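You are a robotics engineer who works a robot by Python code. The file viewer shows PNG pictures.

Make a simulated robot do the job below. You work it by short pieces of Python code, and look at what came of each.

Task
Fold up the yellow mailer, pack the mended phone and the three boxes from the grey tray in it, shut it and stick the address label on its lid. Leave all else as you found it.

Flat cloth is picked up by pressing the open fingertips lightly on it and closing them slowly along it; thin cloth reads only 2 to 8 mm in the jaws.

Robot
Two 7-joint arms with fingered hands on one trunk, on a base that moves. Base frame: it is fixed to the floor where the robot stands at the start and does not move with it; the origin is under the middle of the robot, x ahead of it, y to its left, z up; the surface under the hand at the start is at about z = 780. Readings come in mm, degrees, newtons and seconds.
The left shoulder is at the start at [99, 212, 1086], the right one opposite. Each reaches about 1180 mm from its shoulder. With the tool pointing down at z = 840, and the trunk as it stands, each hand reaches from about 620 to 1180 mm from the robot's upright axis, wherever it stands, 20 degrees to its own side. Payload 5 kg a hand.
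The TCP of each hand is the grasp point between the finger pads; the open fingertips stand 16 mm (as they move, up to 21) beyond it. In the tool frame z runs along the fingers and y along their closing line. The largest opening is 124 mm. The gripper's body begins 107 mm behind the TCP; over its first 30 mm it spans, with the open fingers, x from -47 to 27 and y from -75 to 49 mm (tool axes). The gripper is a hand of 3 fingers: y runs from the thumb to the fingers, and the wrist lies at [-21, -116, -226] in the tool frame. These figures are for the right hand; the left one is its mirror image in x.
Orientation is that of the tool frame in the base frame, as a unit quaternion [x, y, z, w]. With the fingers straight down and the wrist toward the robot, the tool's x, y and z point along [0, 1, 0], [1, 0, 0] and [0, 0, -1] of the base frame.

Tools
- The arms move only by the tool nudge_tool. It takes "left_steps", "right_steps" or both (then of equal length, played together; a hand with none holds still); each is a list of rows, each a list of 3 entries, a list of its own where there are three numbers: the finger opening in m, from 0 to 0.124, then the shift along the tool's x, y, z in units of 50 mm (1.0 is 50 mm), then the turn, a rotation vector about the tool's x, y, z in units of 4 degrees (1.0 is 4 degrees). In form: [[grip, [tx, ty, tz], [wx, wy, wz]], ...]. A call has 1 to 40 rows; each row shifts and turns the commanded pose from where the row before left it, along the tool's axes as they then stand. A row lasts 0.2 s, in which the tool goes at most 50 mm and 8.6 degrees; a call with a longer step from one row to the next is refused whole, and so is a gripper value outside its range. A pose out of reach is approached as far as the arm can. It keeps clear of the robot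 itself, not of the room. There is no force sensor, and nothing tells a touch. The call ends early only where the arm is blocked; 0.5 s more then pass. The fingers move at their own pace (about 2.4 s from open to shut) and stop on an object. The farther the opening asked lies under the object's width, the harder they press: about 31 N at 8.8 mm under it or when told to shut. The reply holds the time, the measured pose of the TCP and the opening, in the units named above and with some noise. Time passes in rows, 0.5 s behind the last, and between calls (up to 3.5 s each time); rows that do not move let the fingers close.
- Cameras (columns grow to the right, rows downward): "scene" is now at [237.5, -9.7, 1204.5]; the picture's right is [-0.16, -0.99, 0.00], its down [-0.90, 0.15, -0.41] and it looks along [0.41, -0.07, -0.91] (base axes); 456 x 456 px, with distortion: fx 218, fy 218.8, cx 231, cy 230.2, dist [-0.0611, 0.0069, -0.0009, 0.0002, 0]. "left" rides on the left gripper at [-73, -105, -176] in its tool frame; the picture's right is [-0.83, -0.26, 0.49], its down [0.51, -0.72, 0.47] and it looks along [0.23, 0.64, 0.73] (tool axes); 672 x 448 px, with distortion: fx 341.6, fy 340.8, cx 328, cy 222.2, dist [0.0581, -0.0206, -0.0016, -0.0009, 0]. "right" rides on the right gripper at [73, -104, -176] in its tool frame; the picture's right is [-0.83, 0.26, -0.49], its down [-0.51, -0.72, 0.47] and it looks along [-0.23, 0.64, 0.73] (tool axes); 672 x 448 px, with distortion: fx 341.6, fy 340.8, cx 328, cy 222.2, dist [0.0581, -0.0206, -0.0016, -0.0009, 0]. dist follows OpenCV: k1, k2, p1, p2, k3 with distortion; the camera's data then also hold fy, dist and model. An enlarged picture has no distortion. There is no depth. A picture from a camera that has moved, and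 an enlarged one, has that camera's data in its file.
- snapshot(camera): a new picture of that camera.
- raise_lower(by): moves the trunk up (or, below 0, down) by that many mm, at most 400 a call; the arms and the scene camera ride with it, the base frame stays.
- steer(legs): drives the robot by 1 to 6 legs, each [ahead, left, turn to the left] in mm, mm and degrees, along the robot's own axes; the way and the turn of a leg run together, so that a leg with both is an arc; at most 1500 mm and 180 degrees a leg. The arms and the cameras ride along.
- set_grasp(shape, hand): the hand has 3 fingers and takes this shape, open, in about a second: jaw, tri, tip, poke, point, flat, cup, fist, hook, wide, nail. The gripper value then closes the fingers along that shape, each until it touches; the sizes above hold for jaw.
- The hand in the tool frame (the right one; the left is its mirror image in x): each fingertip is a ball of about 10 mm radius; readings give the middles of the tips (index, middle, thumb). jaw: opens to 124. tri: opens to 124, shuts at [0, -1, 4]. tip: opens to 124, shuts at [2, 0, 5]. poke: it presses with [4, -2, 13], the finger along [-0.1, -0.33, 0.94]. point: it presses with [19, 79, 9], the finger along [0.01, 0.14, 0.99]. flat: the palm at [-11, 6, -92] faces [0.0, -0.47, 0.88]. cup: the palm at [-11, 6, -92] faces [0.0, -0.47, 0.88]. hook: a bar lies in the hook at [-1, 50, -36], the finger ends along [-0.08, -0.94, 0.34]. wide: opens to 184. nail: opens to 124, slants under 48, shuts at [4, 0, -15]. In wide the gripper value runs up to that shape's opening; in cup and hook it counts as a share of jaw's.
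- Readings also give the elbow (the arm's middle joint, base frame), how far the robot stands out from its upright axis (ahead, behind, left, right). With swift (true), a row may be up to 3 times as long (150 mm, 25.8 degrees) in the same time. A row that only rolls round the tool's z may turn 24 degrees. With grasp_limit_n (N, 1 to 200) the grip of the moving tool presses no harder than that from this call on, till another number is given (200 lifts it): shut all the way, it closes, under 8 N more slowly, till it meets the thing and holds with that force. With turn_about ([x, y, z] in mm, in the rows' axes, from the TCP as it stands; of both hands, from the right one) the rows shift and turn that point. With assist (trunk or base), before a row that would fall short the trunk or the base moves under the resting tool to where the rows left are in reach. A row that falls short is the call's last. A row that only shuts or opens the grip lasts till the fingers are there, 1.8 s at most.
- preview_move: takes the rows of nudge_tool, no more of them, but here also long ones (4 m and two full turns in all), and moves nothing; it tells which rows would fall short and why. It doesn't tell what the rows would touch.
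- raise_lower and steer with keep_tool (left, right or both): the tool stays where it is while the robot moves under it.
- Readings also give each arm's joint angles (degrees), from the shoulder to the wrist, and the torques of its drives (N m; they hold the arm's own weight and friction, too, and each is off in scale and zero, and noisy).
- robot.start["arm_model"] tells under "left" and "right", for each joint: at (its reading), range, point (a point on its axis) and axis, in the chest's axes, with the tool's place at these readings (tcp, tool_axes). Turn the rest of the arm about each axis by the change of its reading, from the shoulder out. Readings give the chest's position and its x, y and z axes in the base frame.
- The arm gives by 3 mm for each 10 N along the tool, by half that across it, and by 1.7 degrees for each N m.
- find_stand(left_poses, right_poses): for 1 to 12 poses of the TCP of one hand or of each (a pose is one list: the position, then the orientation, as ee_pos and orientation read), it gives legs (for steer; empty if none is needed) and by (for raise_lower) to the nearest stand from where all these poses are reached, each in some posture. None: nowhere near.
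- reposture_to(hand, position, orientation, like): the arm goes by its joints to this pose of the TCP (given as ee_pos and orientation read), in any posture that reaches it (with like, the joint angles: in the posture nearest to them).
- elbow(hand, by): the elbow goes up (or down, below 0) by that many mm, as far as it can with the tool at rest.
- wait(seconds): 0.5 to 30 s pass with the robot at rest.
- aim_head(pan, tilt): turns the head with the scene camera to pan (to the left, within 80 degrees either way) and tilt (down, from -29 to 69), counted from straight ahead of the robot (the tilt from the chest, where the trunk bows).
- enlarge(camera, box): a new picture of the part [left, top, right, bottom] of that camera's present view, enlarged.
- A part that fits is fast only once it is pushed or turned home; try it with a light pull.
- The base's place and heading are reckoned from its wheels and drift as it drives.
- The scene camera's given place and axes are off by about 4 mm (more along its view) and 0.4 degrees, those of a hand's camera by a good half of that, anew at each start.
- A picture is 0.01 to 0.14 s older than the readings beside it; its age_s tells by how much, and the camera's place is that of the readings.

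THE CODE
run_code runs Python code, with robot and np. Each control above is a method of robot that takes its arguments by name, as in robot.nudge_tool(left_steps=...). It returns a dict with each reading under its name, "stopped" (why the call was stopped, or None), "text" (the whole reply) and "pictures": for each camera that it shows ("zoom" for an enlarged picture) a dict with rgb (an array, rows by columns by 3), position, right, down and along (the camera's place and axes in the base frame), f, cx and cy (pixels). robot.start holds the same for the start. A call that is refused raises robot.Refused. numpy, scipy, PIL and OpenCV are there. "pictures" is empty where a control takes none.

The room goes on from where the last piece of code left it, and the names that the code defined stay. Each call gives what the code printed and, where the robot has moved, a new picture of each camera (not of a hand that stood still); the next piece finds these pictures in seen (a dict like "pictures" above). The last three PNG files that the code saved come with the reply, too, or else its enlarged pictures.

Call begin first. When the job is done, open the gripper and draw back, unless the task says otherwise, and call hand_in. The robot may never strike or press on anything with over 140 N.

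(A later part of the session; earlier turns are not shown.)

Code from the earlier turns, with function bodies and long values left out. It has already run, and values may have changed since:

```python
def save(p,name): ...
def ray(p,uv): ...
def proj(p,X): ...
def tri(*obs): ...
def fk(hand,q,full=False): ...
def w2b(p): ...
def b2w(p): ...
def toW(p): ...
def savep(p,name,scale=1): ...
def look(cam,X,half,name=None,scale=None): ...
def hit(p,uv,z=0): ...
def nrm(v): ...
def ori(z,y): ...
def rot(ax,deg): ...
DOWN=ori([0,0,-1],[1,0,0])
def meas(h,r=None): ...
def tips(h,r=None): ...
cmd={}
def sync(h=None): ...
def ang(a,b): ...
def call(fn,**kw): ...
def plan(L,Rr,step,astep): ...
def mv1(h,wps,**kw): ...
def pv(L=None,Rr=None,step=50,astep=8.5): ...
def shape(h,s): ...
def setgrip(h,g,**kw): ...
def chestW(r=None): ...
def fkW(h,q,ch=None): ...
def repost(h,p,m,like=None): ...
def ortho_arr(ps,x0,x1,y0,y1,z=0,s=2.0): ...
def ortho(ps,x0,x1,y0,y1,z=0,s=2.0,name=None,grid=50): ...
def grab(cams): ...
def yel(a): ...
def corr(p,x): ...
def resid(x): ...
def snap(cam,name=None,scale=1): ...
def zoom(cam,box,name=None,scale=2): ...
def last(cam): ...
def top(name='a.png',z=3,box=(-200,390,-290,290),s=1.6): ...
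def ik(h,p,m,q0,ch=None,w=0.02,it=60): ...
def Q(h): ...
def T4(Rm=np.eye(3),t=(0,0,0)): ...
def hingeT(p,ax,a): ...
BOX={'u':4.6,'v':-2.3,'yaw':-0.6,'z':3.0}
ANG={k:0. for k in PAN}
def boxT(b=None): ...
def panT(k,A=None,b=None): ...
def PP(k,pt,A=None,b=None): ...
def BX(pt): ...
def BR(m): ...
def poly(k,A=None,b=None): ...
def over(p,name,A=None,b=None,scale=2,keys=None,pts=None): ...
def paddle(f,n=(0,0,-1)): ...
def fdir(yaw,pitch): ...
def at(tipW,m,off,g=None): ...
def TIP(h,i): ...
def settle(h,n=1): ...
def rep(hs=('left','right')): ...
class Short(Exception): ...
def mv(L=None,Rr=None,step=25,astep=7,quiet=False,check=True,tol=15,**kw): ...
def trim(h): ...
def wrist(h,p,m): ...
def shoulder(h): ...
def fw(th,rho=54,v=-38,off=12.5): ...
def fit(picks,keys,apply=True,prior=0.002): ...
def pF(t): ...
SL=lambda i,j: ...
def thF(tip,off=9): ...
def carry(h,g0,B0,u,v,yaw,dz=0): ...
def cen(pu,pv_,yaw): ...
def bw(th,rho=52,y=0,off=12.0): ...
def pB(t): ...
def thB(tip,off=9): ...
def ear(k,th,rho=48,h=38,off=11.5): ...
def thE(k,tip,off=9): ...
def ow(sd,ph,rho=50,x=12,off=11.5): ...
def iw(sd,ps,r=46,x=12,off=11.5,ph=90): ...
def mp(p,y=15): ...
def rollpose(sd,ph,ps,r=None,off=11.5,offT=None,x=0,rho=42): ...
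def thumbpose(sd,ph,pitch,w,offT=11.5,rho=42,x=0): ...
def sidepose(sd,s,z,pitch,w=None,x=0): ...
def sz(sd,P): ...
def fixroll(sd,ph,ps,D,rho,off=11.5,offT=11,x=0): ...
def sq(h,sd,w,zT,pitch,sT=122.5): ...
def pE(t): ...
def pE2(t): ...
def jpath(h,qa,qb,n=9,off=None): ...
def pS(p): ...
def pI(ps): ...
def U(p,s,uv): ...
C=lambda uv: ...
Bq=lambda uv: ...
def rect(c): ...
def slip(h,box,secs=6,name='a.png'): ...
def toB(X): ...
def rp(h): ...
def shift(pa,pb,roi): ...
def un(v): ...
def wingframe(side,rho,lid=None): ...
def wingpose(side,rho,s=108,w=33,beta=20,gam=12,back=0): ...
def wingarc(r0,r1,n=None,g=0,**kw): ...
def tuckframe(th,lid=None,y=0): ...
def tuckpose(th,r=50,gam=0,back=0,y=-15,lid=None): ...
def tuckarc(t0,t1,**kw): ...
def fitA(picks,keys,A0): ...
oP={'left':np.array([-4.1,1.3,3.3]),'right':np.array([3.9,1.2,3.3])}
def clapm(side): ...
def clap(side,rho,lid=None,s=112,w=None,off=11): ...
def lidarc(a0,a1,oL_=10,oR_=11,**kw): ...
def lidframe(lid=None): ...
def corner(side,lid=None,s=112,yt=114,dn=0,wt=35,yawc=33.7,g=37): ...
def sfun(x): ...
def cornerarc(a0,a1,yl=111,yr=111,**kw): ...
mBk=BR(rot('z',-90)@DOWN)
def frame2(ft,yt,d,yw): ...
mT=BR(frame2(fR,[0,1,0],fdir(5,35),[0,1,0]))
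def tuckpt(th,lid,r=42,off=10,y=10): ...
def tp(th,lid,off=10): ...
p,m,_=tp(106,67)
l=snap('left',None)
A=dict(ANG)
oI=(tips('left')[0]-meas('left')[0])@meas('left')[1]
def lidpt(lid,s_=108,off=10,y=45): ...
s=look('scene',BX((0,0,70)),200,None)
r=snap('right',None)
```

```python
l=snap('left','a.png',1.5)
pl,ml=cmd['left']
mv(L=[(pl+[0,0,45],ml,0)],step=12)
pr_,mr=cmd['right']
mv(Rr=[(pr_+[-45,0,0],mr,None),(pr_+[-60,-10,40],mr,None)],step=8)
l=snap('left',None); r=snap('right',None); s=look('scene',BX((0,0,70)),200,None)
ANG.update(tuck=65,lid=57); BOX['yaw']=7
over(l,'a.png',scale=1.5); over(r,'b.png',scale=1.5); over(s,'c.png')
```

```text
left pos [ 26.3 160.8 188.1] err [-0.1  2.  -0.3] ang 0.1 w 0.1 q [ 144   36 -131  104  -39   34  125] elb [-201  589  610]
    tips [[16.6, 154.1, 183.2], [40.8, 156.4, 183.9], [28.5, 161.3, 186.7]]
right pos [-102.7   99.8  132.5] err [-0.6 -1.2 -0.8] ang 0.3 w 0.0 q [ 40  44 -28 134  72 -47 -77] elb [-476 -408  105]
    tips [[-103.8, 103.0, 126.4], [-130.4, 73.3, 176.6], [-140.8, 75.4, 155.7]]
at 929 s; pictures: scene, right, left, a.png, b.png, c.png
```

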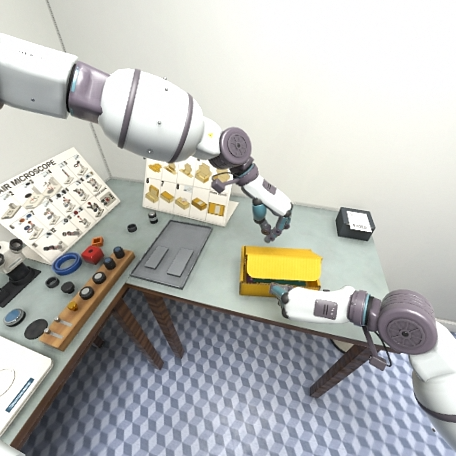

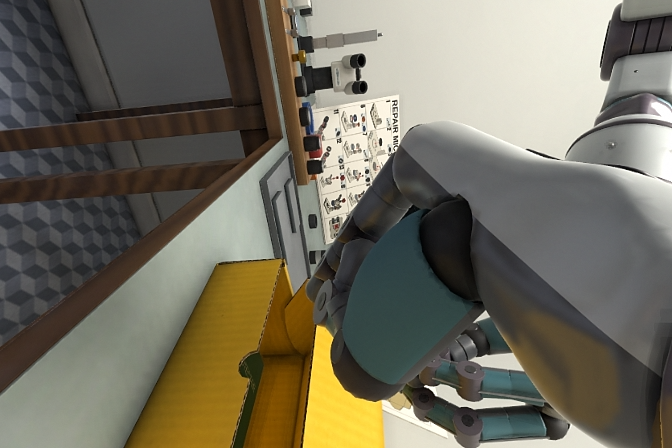

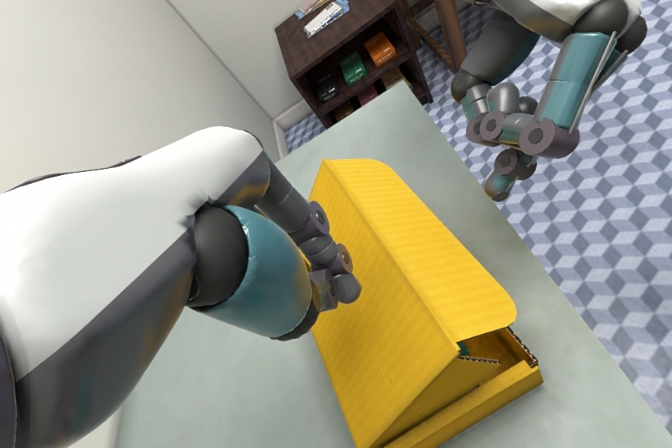

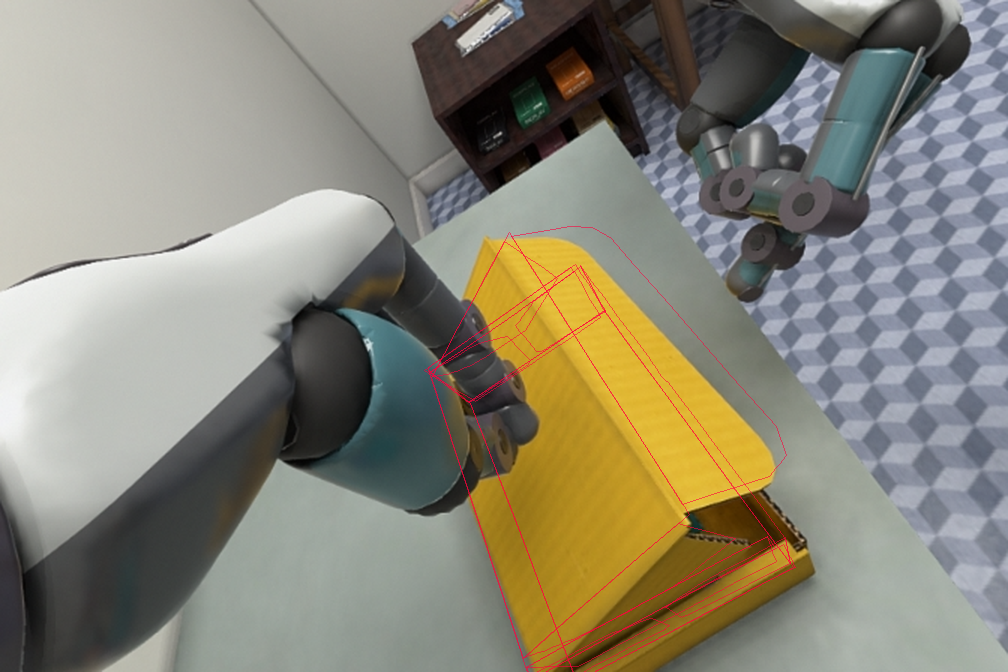

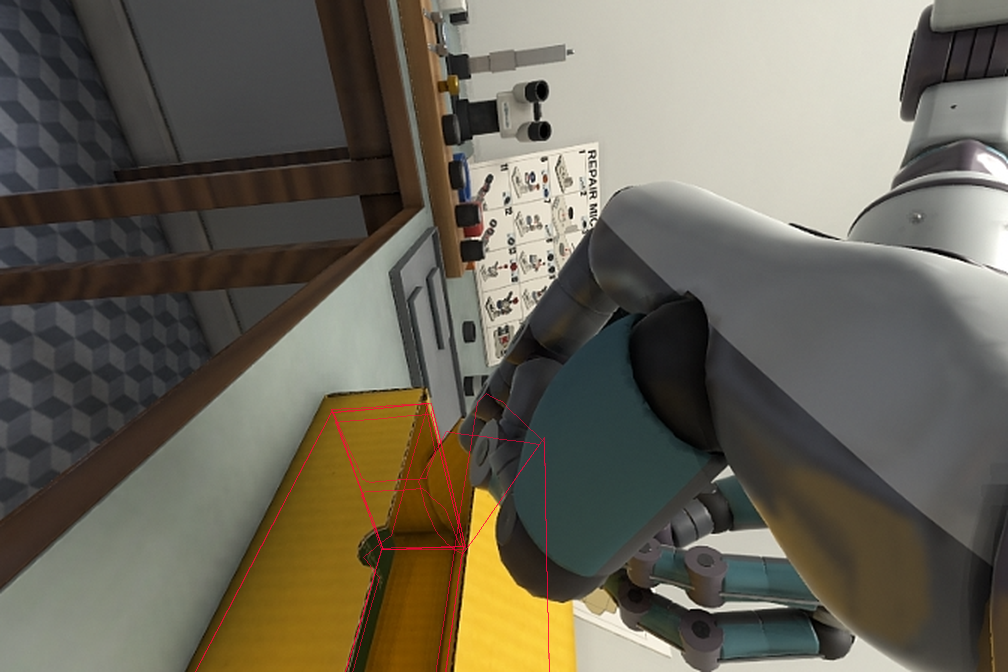

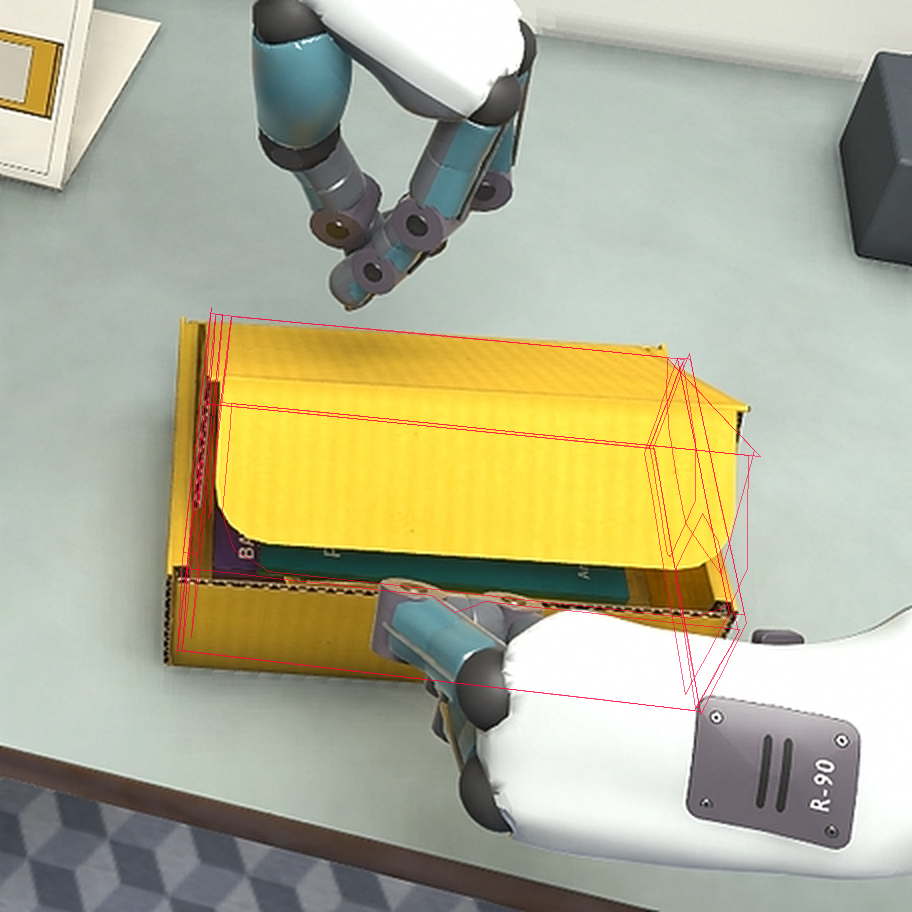

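```python
fit([(s,2,'oL',(-75.5,115),(168,663)),(s,2,'oL',(75.5,185),(183,319)),(s,2,'oL',(-75.5,185),(170,569)),(s,2,'oR',(75.5,-185),(663,345)),(s,2,'oR',(-75.5,-185),(732,604)),
     (s,2,'lid',(287,104.5),(210,378)),(s,2,'lid',(287,-104.5),(748,409)),(s,2,'tuck',(350.5,80),(255,545)),(s,2,'tuck',(350.5,-80),(682,569)),
     (l,1.5,'lid',(287,104.5),(684,525)),(l,1.5,'lid',(287,-104.5),(488,239)),(l,1.5,'oL',(-75.5,185),(806,549)),
     (r,1.5,'F',(-143,11),(389,531)),(r,1.5,'F',(-143,-11),(377,571))],['u','v','yaw','lid','tuck'])
over(l,'a.png',scale=1.5); over(r,'b.png',scale=1.5); over(s,'c.png')
for k,pt in [('lid',(143.3,0)),('lid',(287,0)),('tuck',(350.5,0)),('F',(-143,50))]:
    print(k,pt,toB(PP(k,pt)).round(1))
```

```text
{'u': 32.7, 'v': 114.2, 'yaw': 10.1, 'lid': 51.3, 'tuck': 77.2} res [-0.6  0.4  1.2 -2.   0.5  1.2 -1.3 -1.5  0.1  2.2 -0.9 -0.4 -0.8 -0.2  2.9 -0.4 -0.6  0.9  0.8 -0.1 -0.4 -0.1 -1.8 -1.4  1.9 -1.8  2.3 -0.6]
lid (143.3, 0) [72.3 -0.  69. ]
lid (287, 0) [-42.5  -0.  155.5]
tuck (350.5, 0) [-91.   -0.  114.5]
F (-143, 50) [-78.1  50.   68.6]
at 929 s; pictures: a.png, b.png, c.png
```

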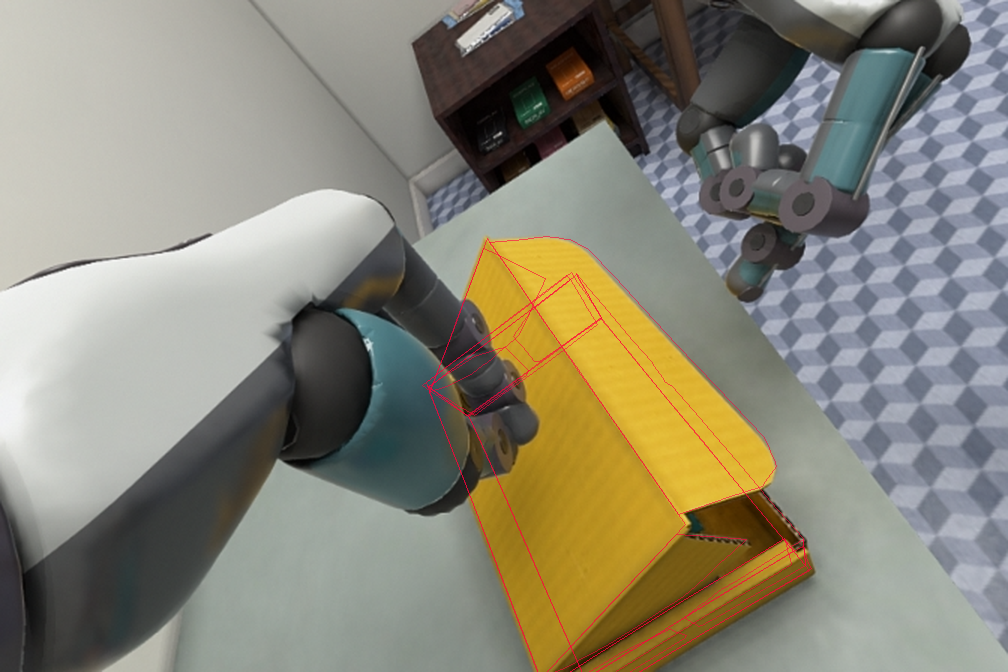

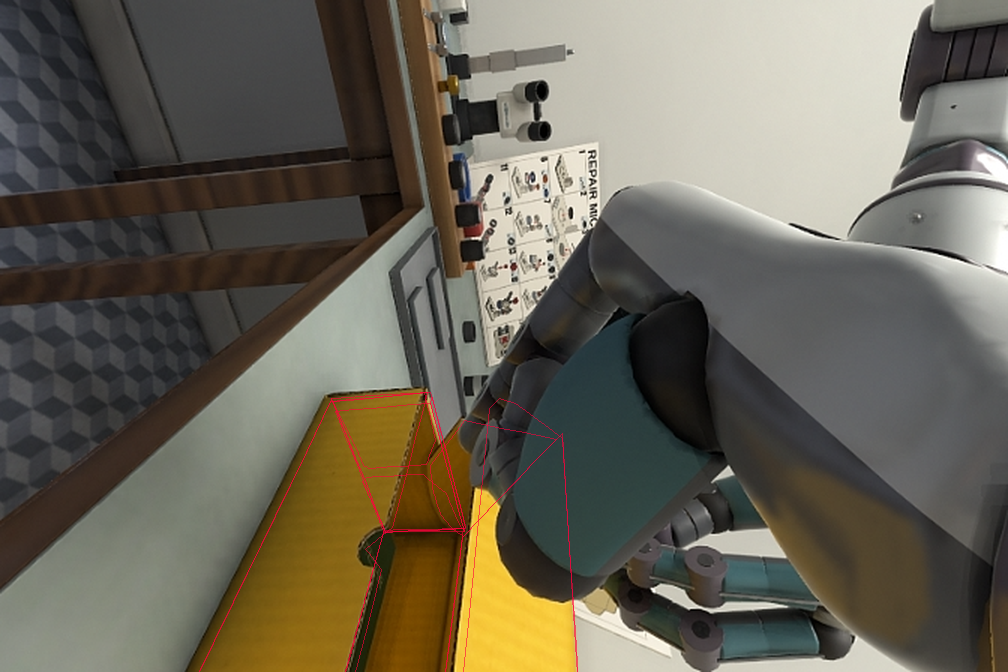

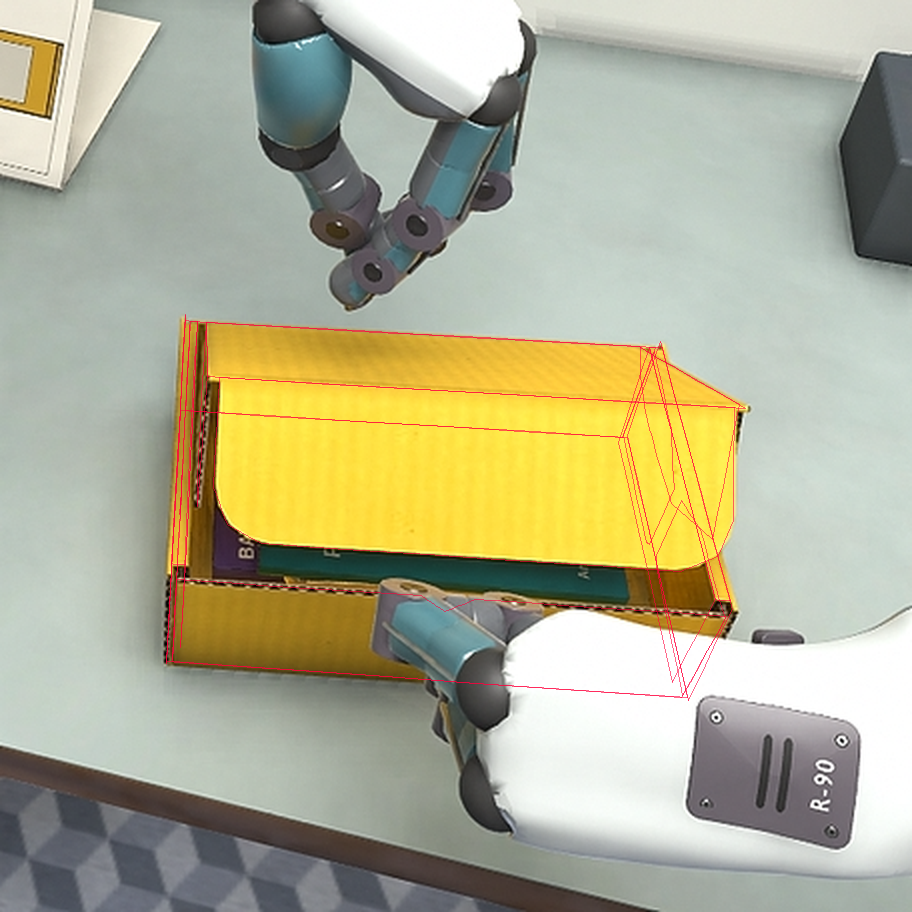

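```python
mBk=BR(rot('z',-90)@DOWN)
shape('right','jaw')
def front(lid,th=100,r=36,y=0,dn=0,ds=0,g=33):
    o,sh,e,n=lidframe(lid)
    a=np.radians(th-90)
    ths=143.7-r*np.sin(a)+10*np.cos(a); thn=-r*np.cos(a)-10*np.sin(a)
    dy=np.sqrt(53.7**2-(10-thn)**2)
    yv=un(-dy*sh+(10-thn)*n); zv=np.cross(e,yv)
    m=ori(zv,yv)
    return at(o+(ths+ds)*sh+(thn+dn)*n+y*e,m,[0,-27,4.2],g)
F0=front(51.3,ds=38,dn=14); print(F0[0],F0[1].round(2),wrist('right',*F0[:2]).round())
mv(L=[(BX((108,30,175)),mBk,0),(BX((104,18,54)),mBk,0)],Rr=[(F0[0]+[-30,0,20],F0[1],33),F0],step=15)
trim('left'); trim('right')
mv(L=[(BX((93,18,54)),mBk,0)],step=4)
print(toB(tips('left')[0]).round(1), ((tips('right')-meas('right')[0])@meas('right')[1]).round(1))
l=snap('left',None); r=snap('right',None); s=look('scene',BX((0,0,70)),200,None)
over(l,'a.png',scale=1.5); over(r,'b.png',scale=1.5); over(s,'c.png')
```

```text
right jaw 114.3 [[7.1, 67.3, 5.2], [-14.8, 67.7, 4.9], [0.0, -69.0, 3.0]]
[-33.08 102.47 181.49] [[-0.18  0.9   0.41]
 [ 0.98  0.16  0.07]
 [ 0.    0.41 -0.91]] [-225.   47.  339.]
Traceback (most recent call last):
  File "code150", line 12, in <module>
    mv(L=[(BX((108,30,175)),mBk,0),(BX((104,18,54)),mBk,0)],Rr=[(F0[0]+[-30,0,20],F0[1],33),F0],step=15)
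    ~~^^^^^^^^^^^^^^^^^^^^^^^^^^^^^^^^^^^^^^^^^^^^^^^^^^^^^^^^^^^^^^^^^^^^^^^^^^^^^^^^^^^^^^^^^^^^^^^^^^
  File "code21", line 15, in mv
    if 'every row is in reach' not in t: raise Short(t[:700])
                                         ^^^^^^^^^^^^^^^^^^^^
Short: right hand would fall short: row 10 (row 10: joint 4 at its end (1 is at the shoulder); short by 3.0 mm and 3.0 degrees; another posture of the arm reaches the last pose; with assist the robot looks for a place from which the rows are in reach)
left fingertips at the last pose, as now bent (base frame): [[547.0, -117.0, 838.0], [572.0, -130.0, 836.0], [557.0, -128.0, 843.0]]
right fingertips at the last pose, as now bent (base frame): [[450.0, -107.0, 986.0], [445.0, -129.0, 985.0], [322.0, -84.0, 929.0]]
at 930 s; pictures: scene, right
```

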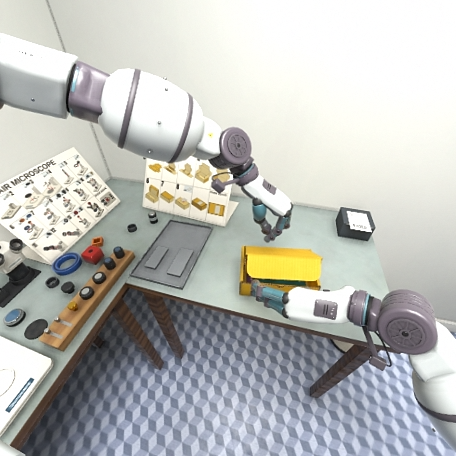

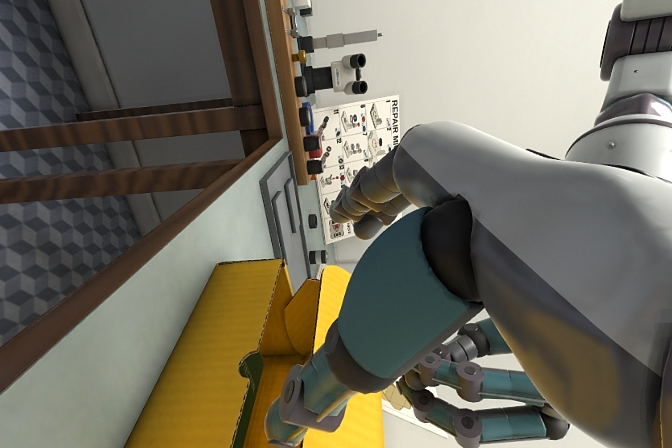

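```python
pr_,mr=cmd['right']
mv(L=[(BX((108,30,175)),mBk,0),(BX((104,18,54)),mBk,0)],Rr=[(pr_+[-10,-20,60],mr,33),(np.array([-45,60,225]),mr,33)],step=15,quiet=True)
mv(Rr=[(np.array([-25,85,215]),F0[1],33),F0],step=15)
trim('left'); trim('right')
mv(L=[(BX((93,18,54)),mBk,0)],step=4)
print(toB(tips('left')[0]).round(1), ((tips('right')-meas('right')[0])@meas('right')[1]).round(1))
l=snap('left',None); r=snap('right',None); s=look('scene',BX((0,0,70)),200,None)
over(l,'a.png',scale=1.5); over(r,'b.png',scale=1.5); over(s,'c.png')
```

```text
right pos [-33.4  99.7 180.4] err [-0.4 -2.7 -1.1] ang 0.3 w 32.2 q [ 44  13 -30 138  -4 -89  24] elb [-418 -176    6]
    tips [[-9.6, 112.8, 186.7], [-5.4, 88.4, 186.3], [-55.9, 94.9, 165.4]]
left pos [133.7 149.9  58.5] err [ 1.8 -0.3  0. ] ang 0.3 w 0.1 q [ 128   28 -128   84  -37   31  121] elb [-143  534  507]
    tips [[124.5, 148.6, 56.8], [152.5, 148.0, 54.3], [138.2, 142.5, 61.2]]
right pos [-31.9 103.  181.6] err [1.2 0.5 0.1] ang 0.3 w 32.2 q [ 44  12 -30 138  -5 -89  24] elb [-416 -171    7]
    tips [[-8.1, 116.1, 187.9], [-3.9, 91.6, 187.5], [-54.4, 98.2, 166.6]]
left pos [122.4 149.1  58. ] err [ 1.3  0.9 -0.5] ang 0.3 w 0.1 q [ 129   28 -130   86  -38   29  122] elb [-144  538  512]
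    tips [[113.2, 147.8, 56.3], [141.2, 147.3, 53.8], [126.9, 141.8, 60.7]]
[85.1 19.  51.8] [[  8.6  26.1   4.9]
 [-16.2  25.7   5.3]
 [ -0.7 -27.1   4.2]]
at 941 s; pictures: scene, right, left, a.png, b.png, c.png
```

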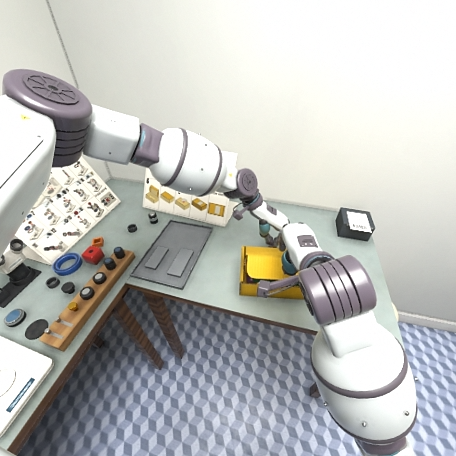

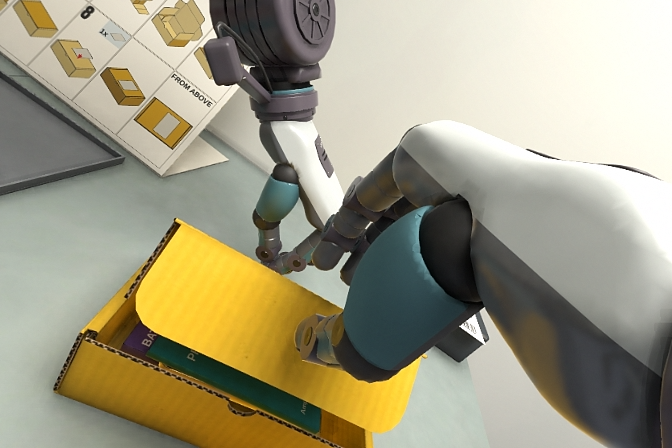

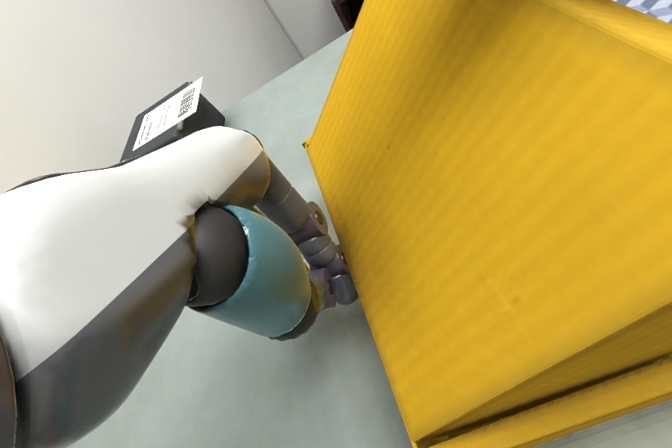

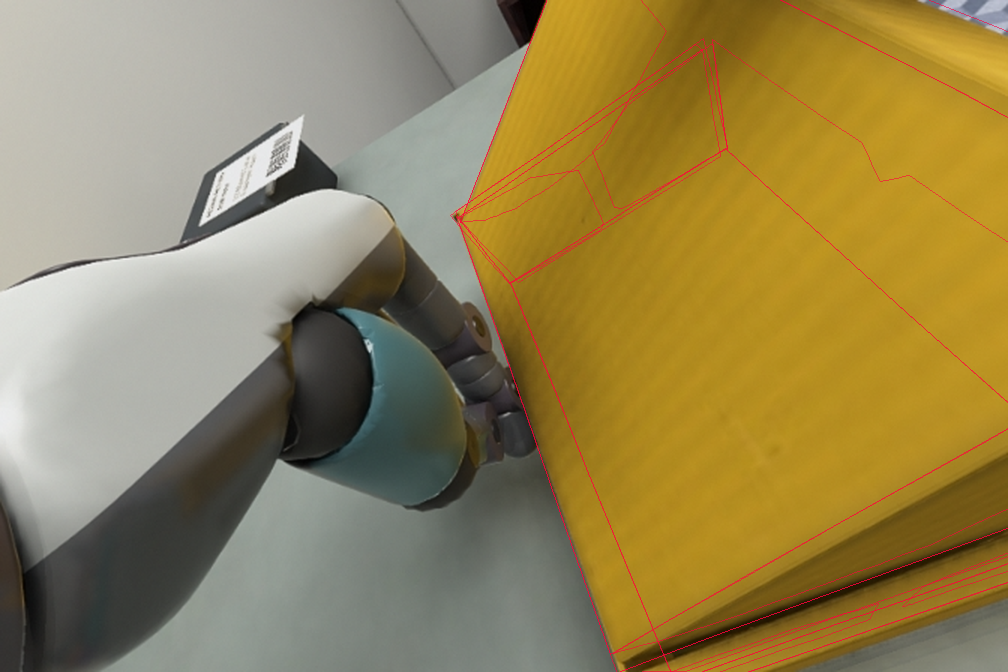

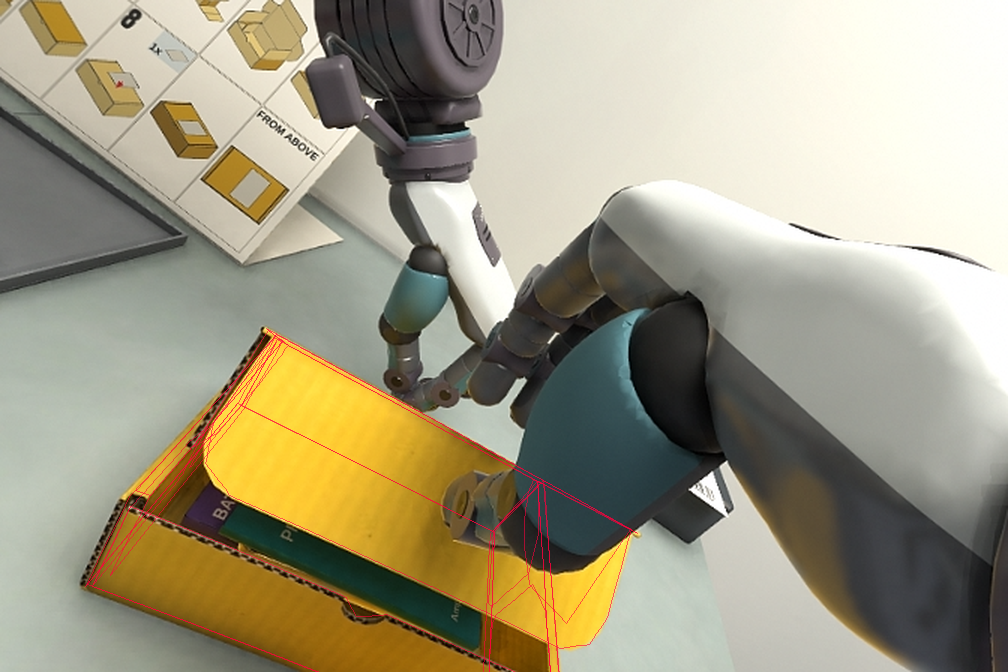

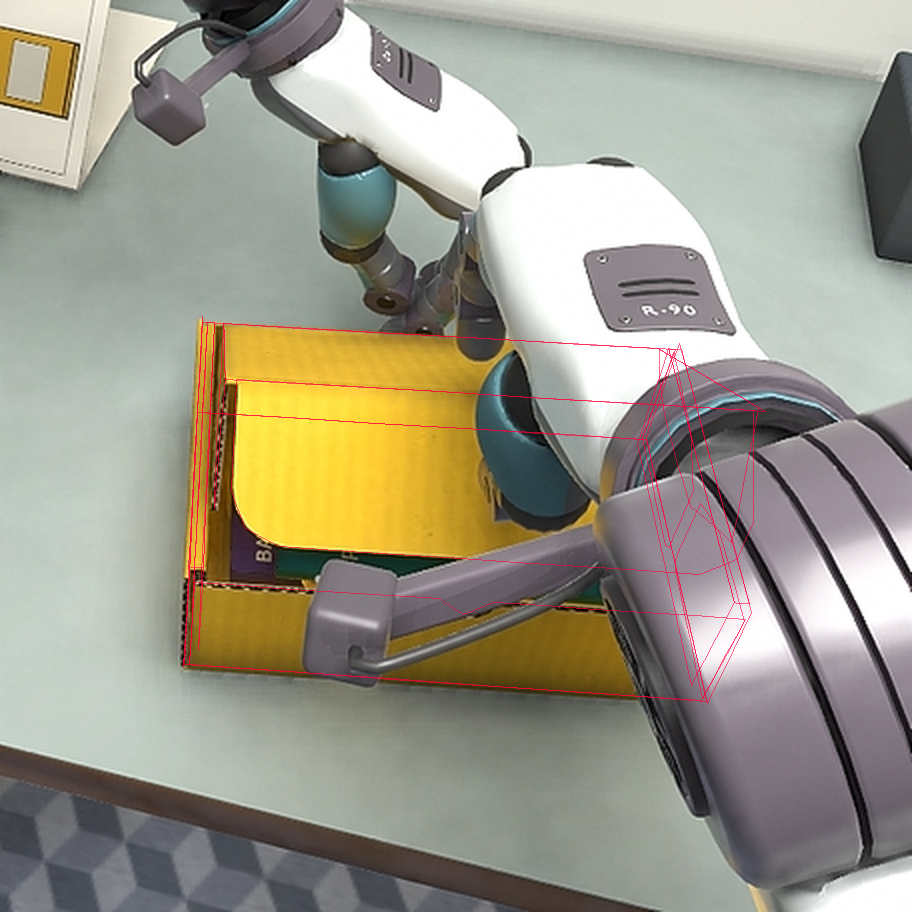

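```python
mv(Rr=[front(51.3,ds=18,dn=6),front(51.3,ds=-1,dn=2),front(53,ds=-1,dn=0),front(56,ds=-1),front(60,ds=-1)],step=4,astep=2)
r=snap('right',None); s=look('scene',BX((0,0,70)),200,None)
A=dict(ANG); A['tuck']=98; A['lid']=60
over(r,'b.png',A,scale=1.5); over(s,'c.png',A)
```

```text
right pos [-20.7 106.  129.3] err [-0.4  1.3  0.9] ang 0.2 w 32.3 q [ 35  16 -31 135 -13 -69  28] elb [-494 -200   -9]
    tips [[1.9, 118.8, 139.5], [6.2, 94.4, 138.9], [-40.7, 101.8, 111.0]]
at 945 s; pictures: scene, right, b.png, c.png
```

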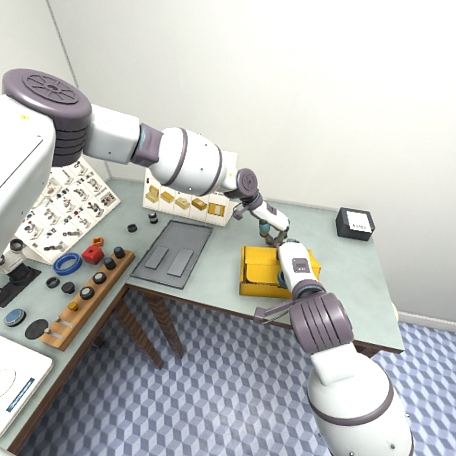

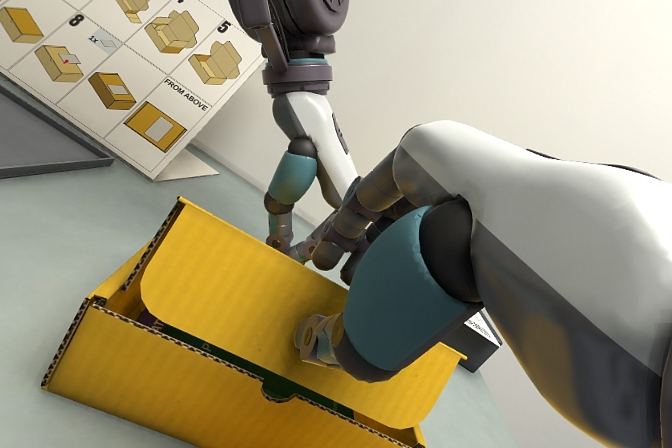

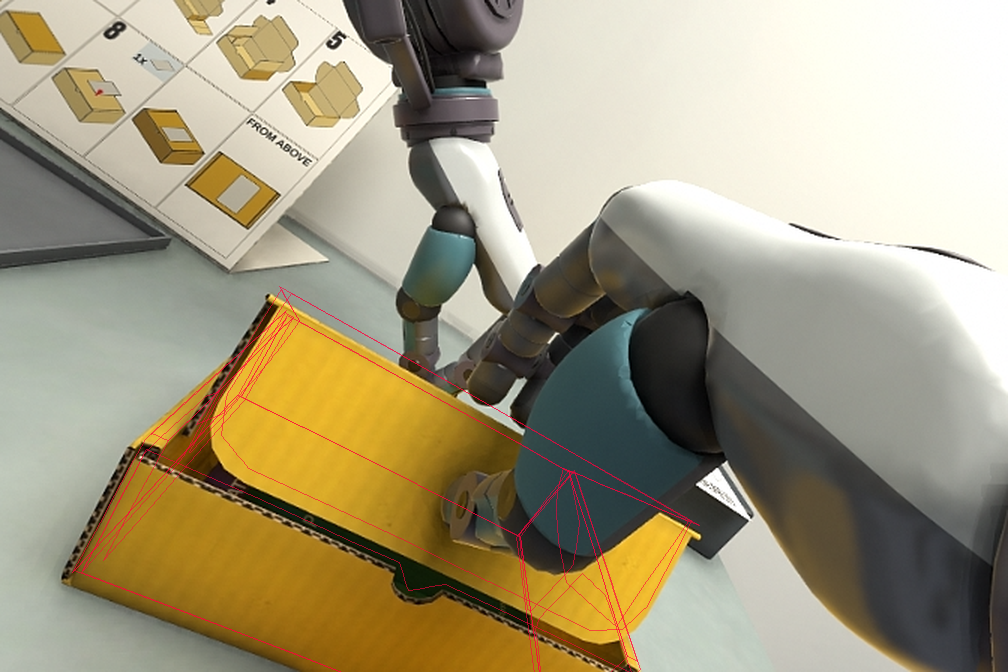

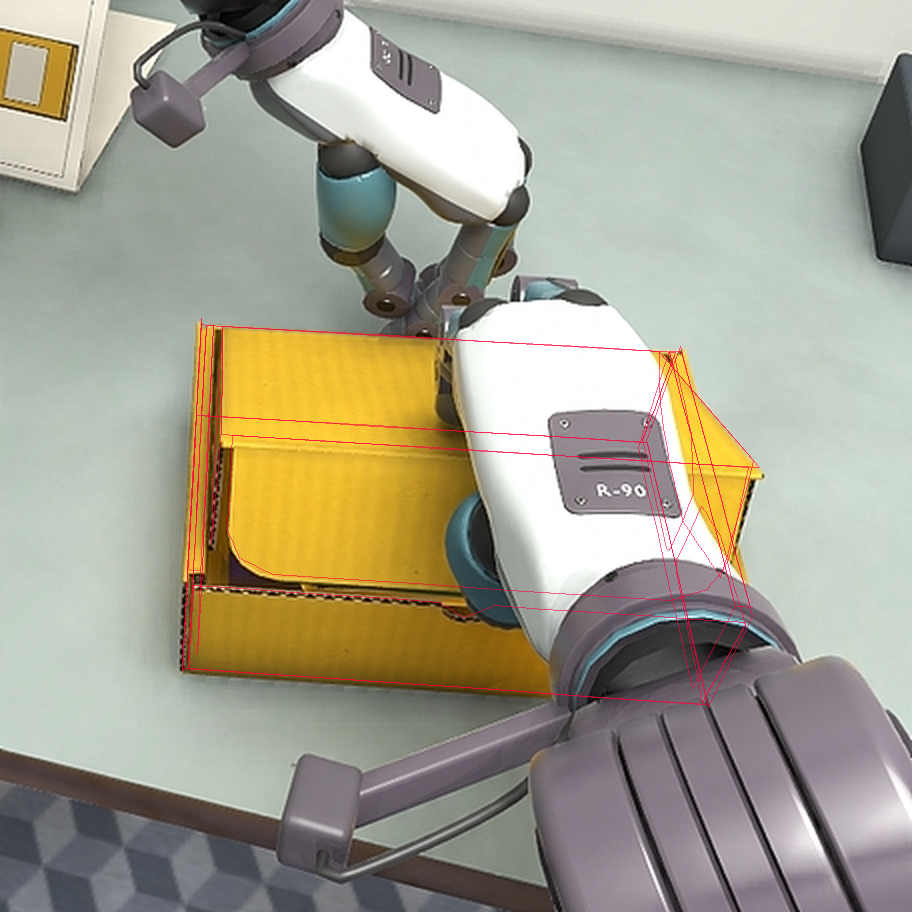

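```python
ANG.update(lid=62,tuck=96)
fit([(r,1.5,'lid',(287,104.5),(269,298)),(r,1.5,'lid',(287,-104.5),(701,537)),(r,1.5,'tuck',(350.5,80),(243,481)),(r,1.5,'tuck',(350.5,-80),(597,642)),
     (s,2,'lid',(287,104.5),(219,446)),(s,2,'lid',(287,-104.5),(763,476)),(s,2,'tuck',(350.5,80),(276,581))],['lid','tuck'])
for k,pt in [('lid',(287,0)),('tuck',(350.5,0)),('F',(-143,50))]:
    print(k,pt,toB(PP(k,pt)).round(1))
a=zoom('right',[60,230,260,380],'a.png',1.5)
b=look('scene',BX((-75,80,75)),60,'b.png')
```

```text
{'lid': 61.4, 'tuck': 93.8} res [ 2.1 -1.2 -2.2 -2.  -0.8 -0.5 -3.2  0.5  0.7 -1.1 -1.7  0.1 -1.4  2.2]
lid (287, 0) [-55.9  -0.  134. ]
tuck (350.5, 0) [-80.8   0.   75.5]
F (-143, 50) [-78.1  50.   68.6]
at 945 s; pictures: a.png, b.png
```

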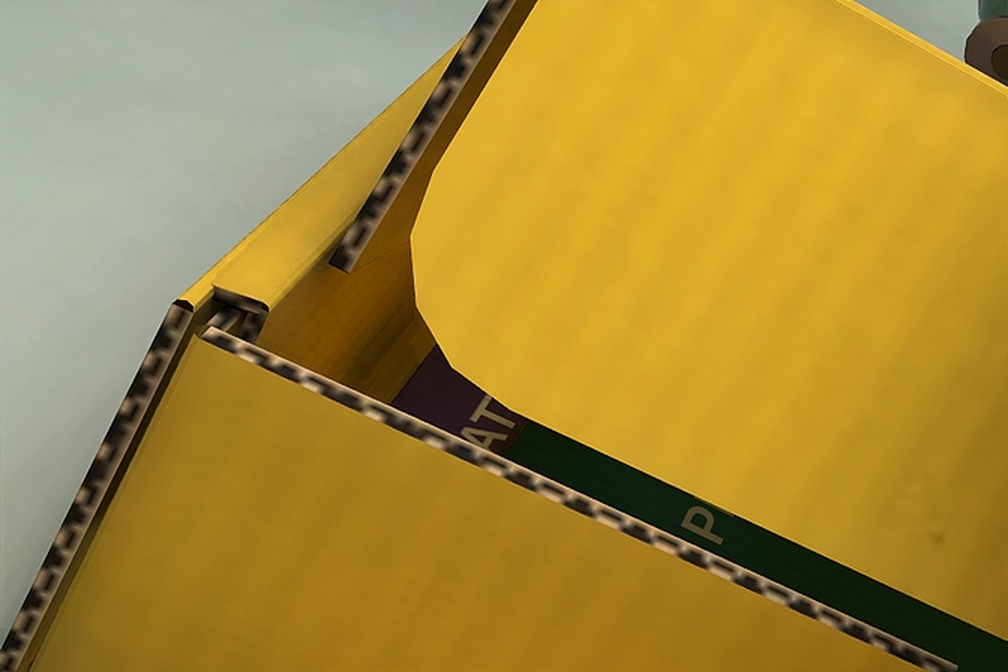

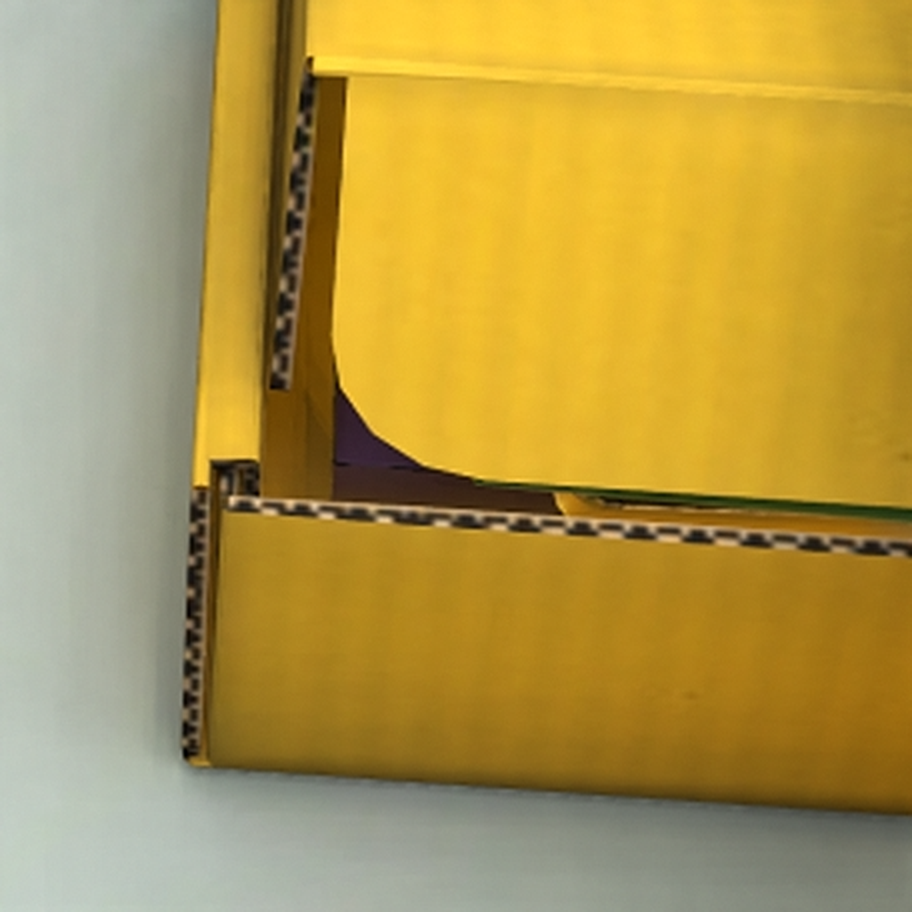

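```python
mv(Rr=[front(60,ds=-6)],step=2.5)
r=snap('right',None); s=look('scene',BX((0,0,70)),200,None)
A=dict(ANG); A['tuck']=101; A['lid']=61.4
over(r,'a.png',A,scale=1.5)
b=look('scene',BX((-75,80,75)),60,'b.png')
```

```text
right pos [-16.5 107.9 128. ] err [-0.5  2.4  2. ] ang 0.4 w 32.3 q [ 35  16 -31 135 -13 -69  28] elb [-489 -199   -9]
    tips [[6.2, 120.6, 138.1], [10.4, 96.2, 137.4], [-37.2, 104.9, 109.7]]
at 946 s; pictures: scene, right, a.png, b.png
```

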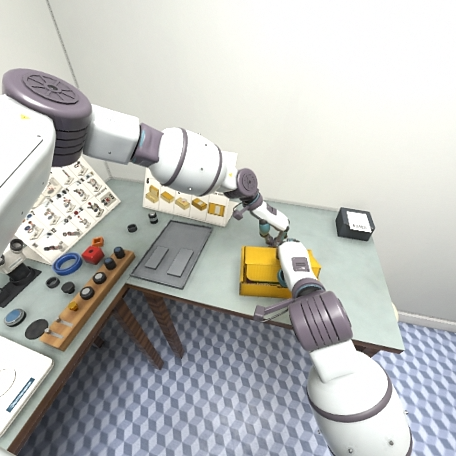

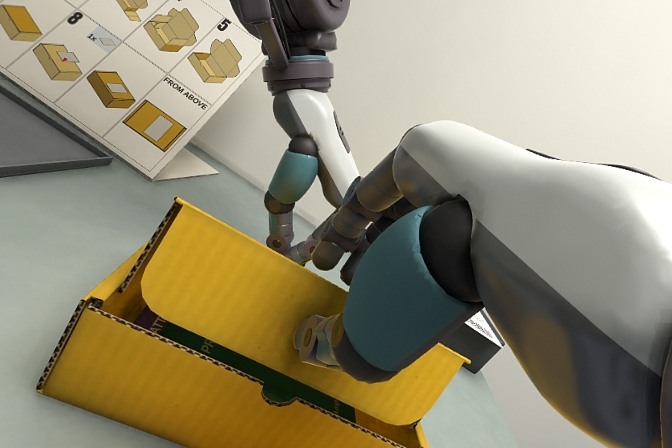

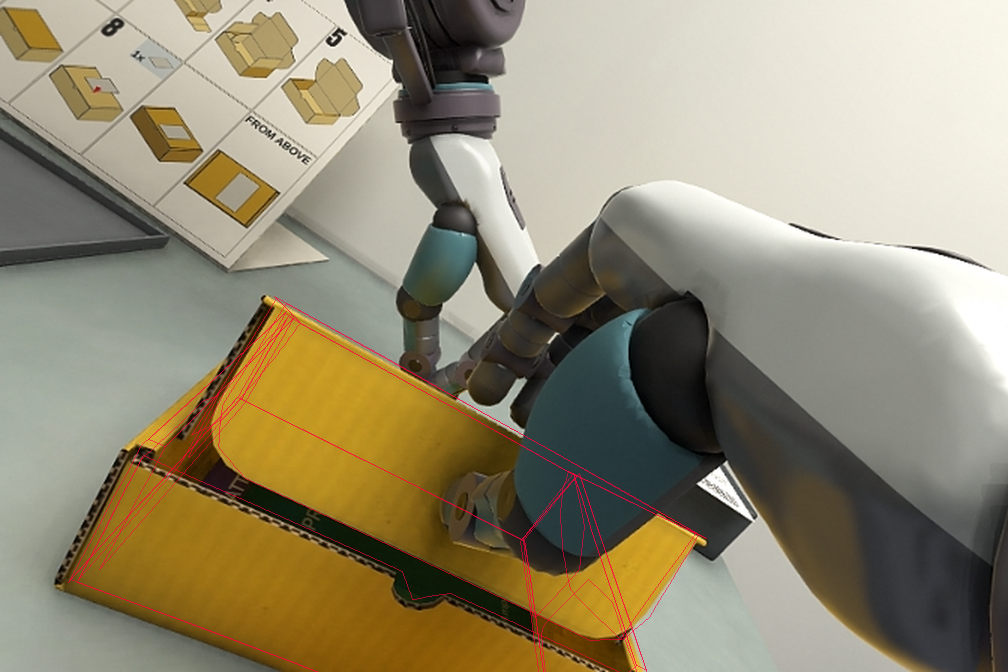

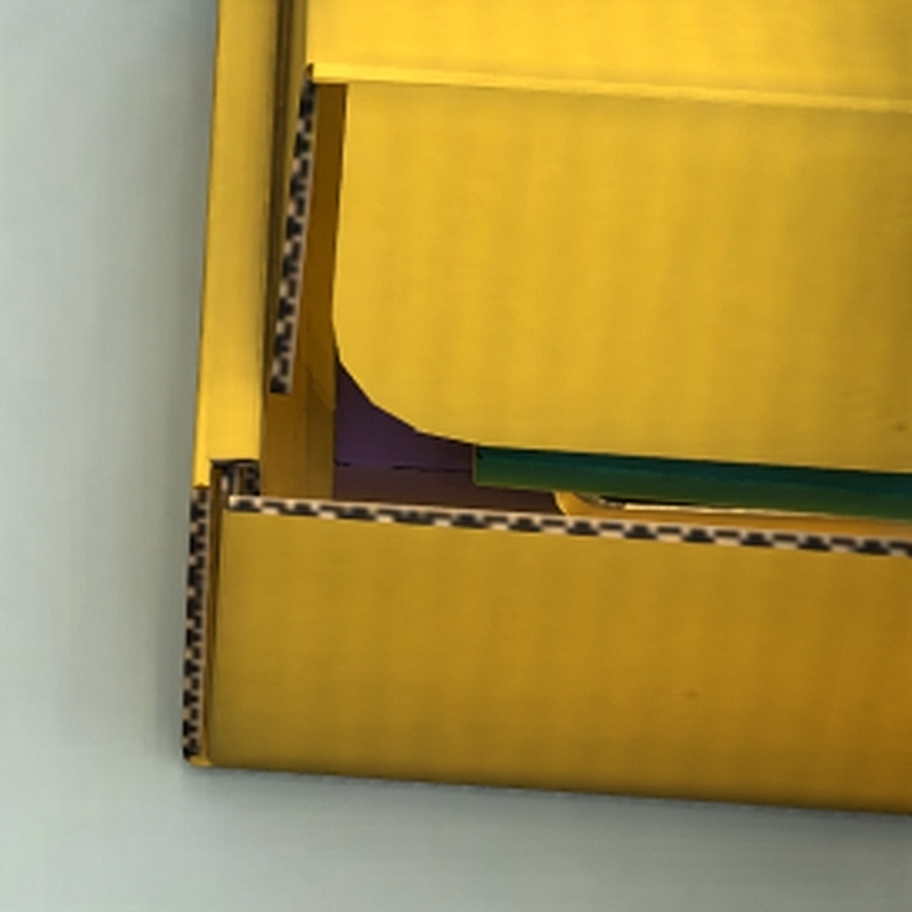

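```python
mv(Rr=[front(x,ds=-6) for x in [61.5,63,64.5]],step=3)
a=zoom('right',[40,220,260,380],'a.png',1.5)
mv(Rr=[front(x,ds=-5.5) for x in [66,67.5]],step=3)
r=snap('right','c.png',1.5)
b=look('scene',BX((-75,80,75)),60,'b.png')
```

```text
right pos [-20.  106.4 117.4] err [-0.3  1.5  1.1] ang 0.3 w 33.2 q [ 32  17 -32 134 -18 -61  31] elb [-519 -204   -9]
    tips [[1.9, 118.9, 129.4], [6.1, 94.4, 128.8], [-39.2, 103.7, 97.5]]
right pos [-22.1 106.2 110.7] err [0.1 1.8 0.8] ang 0.2 w 35.0 q [ 29  17 -32 134 -21 -56  33] elb [-541 -211  -12]
    tips [[-1.0, 118.7, 124.0], [3.4, 94.3, 123.4], [-39.9, 103.3, 90.6]]
at 949 s; pictures: scene, right, a.png, c.png, b.png
```

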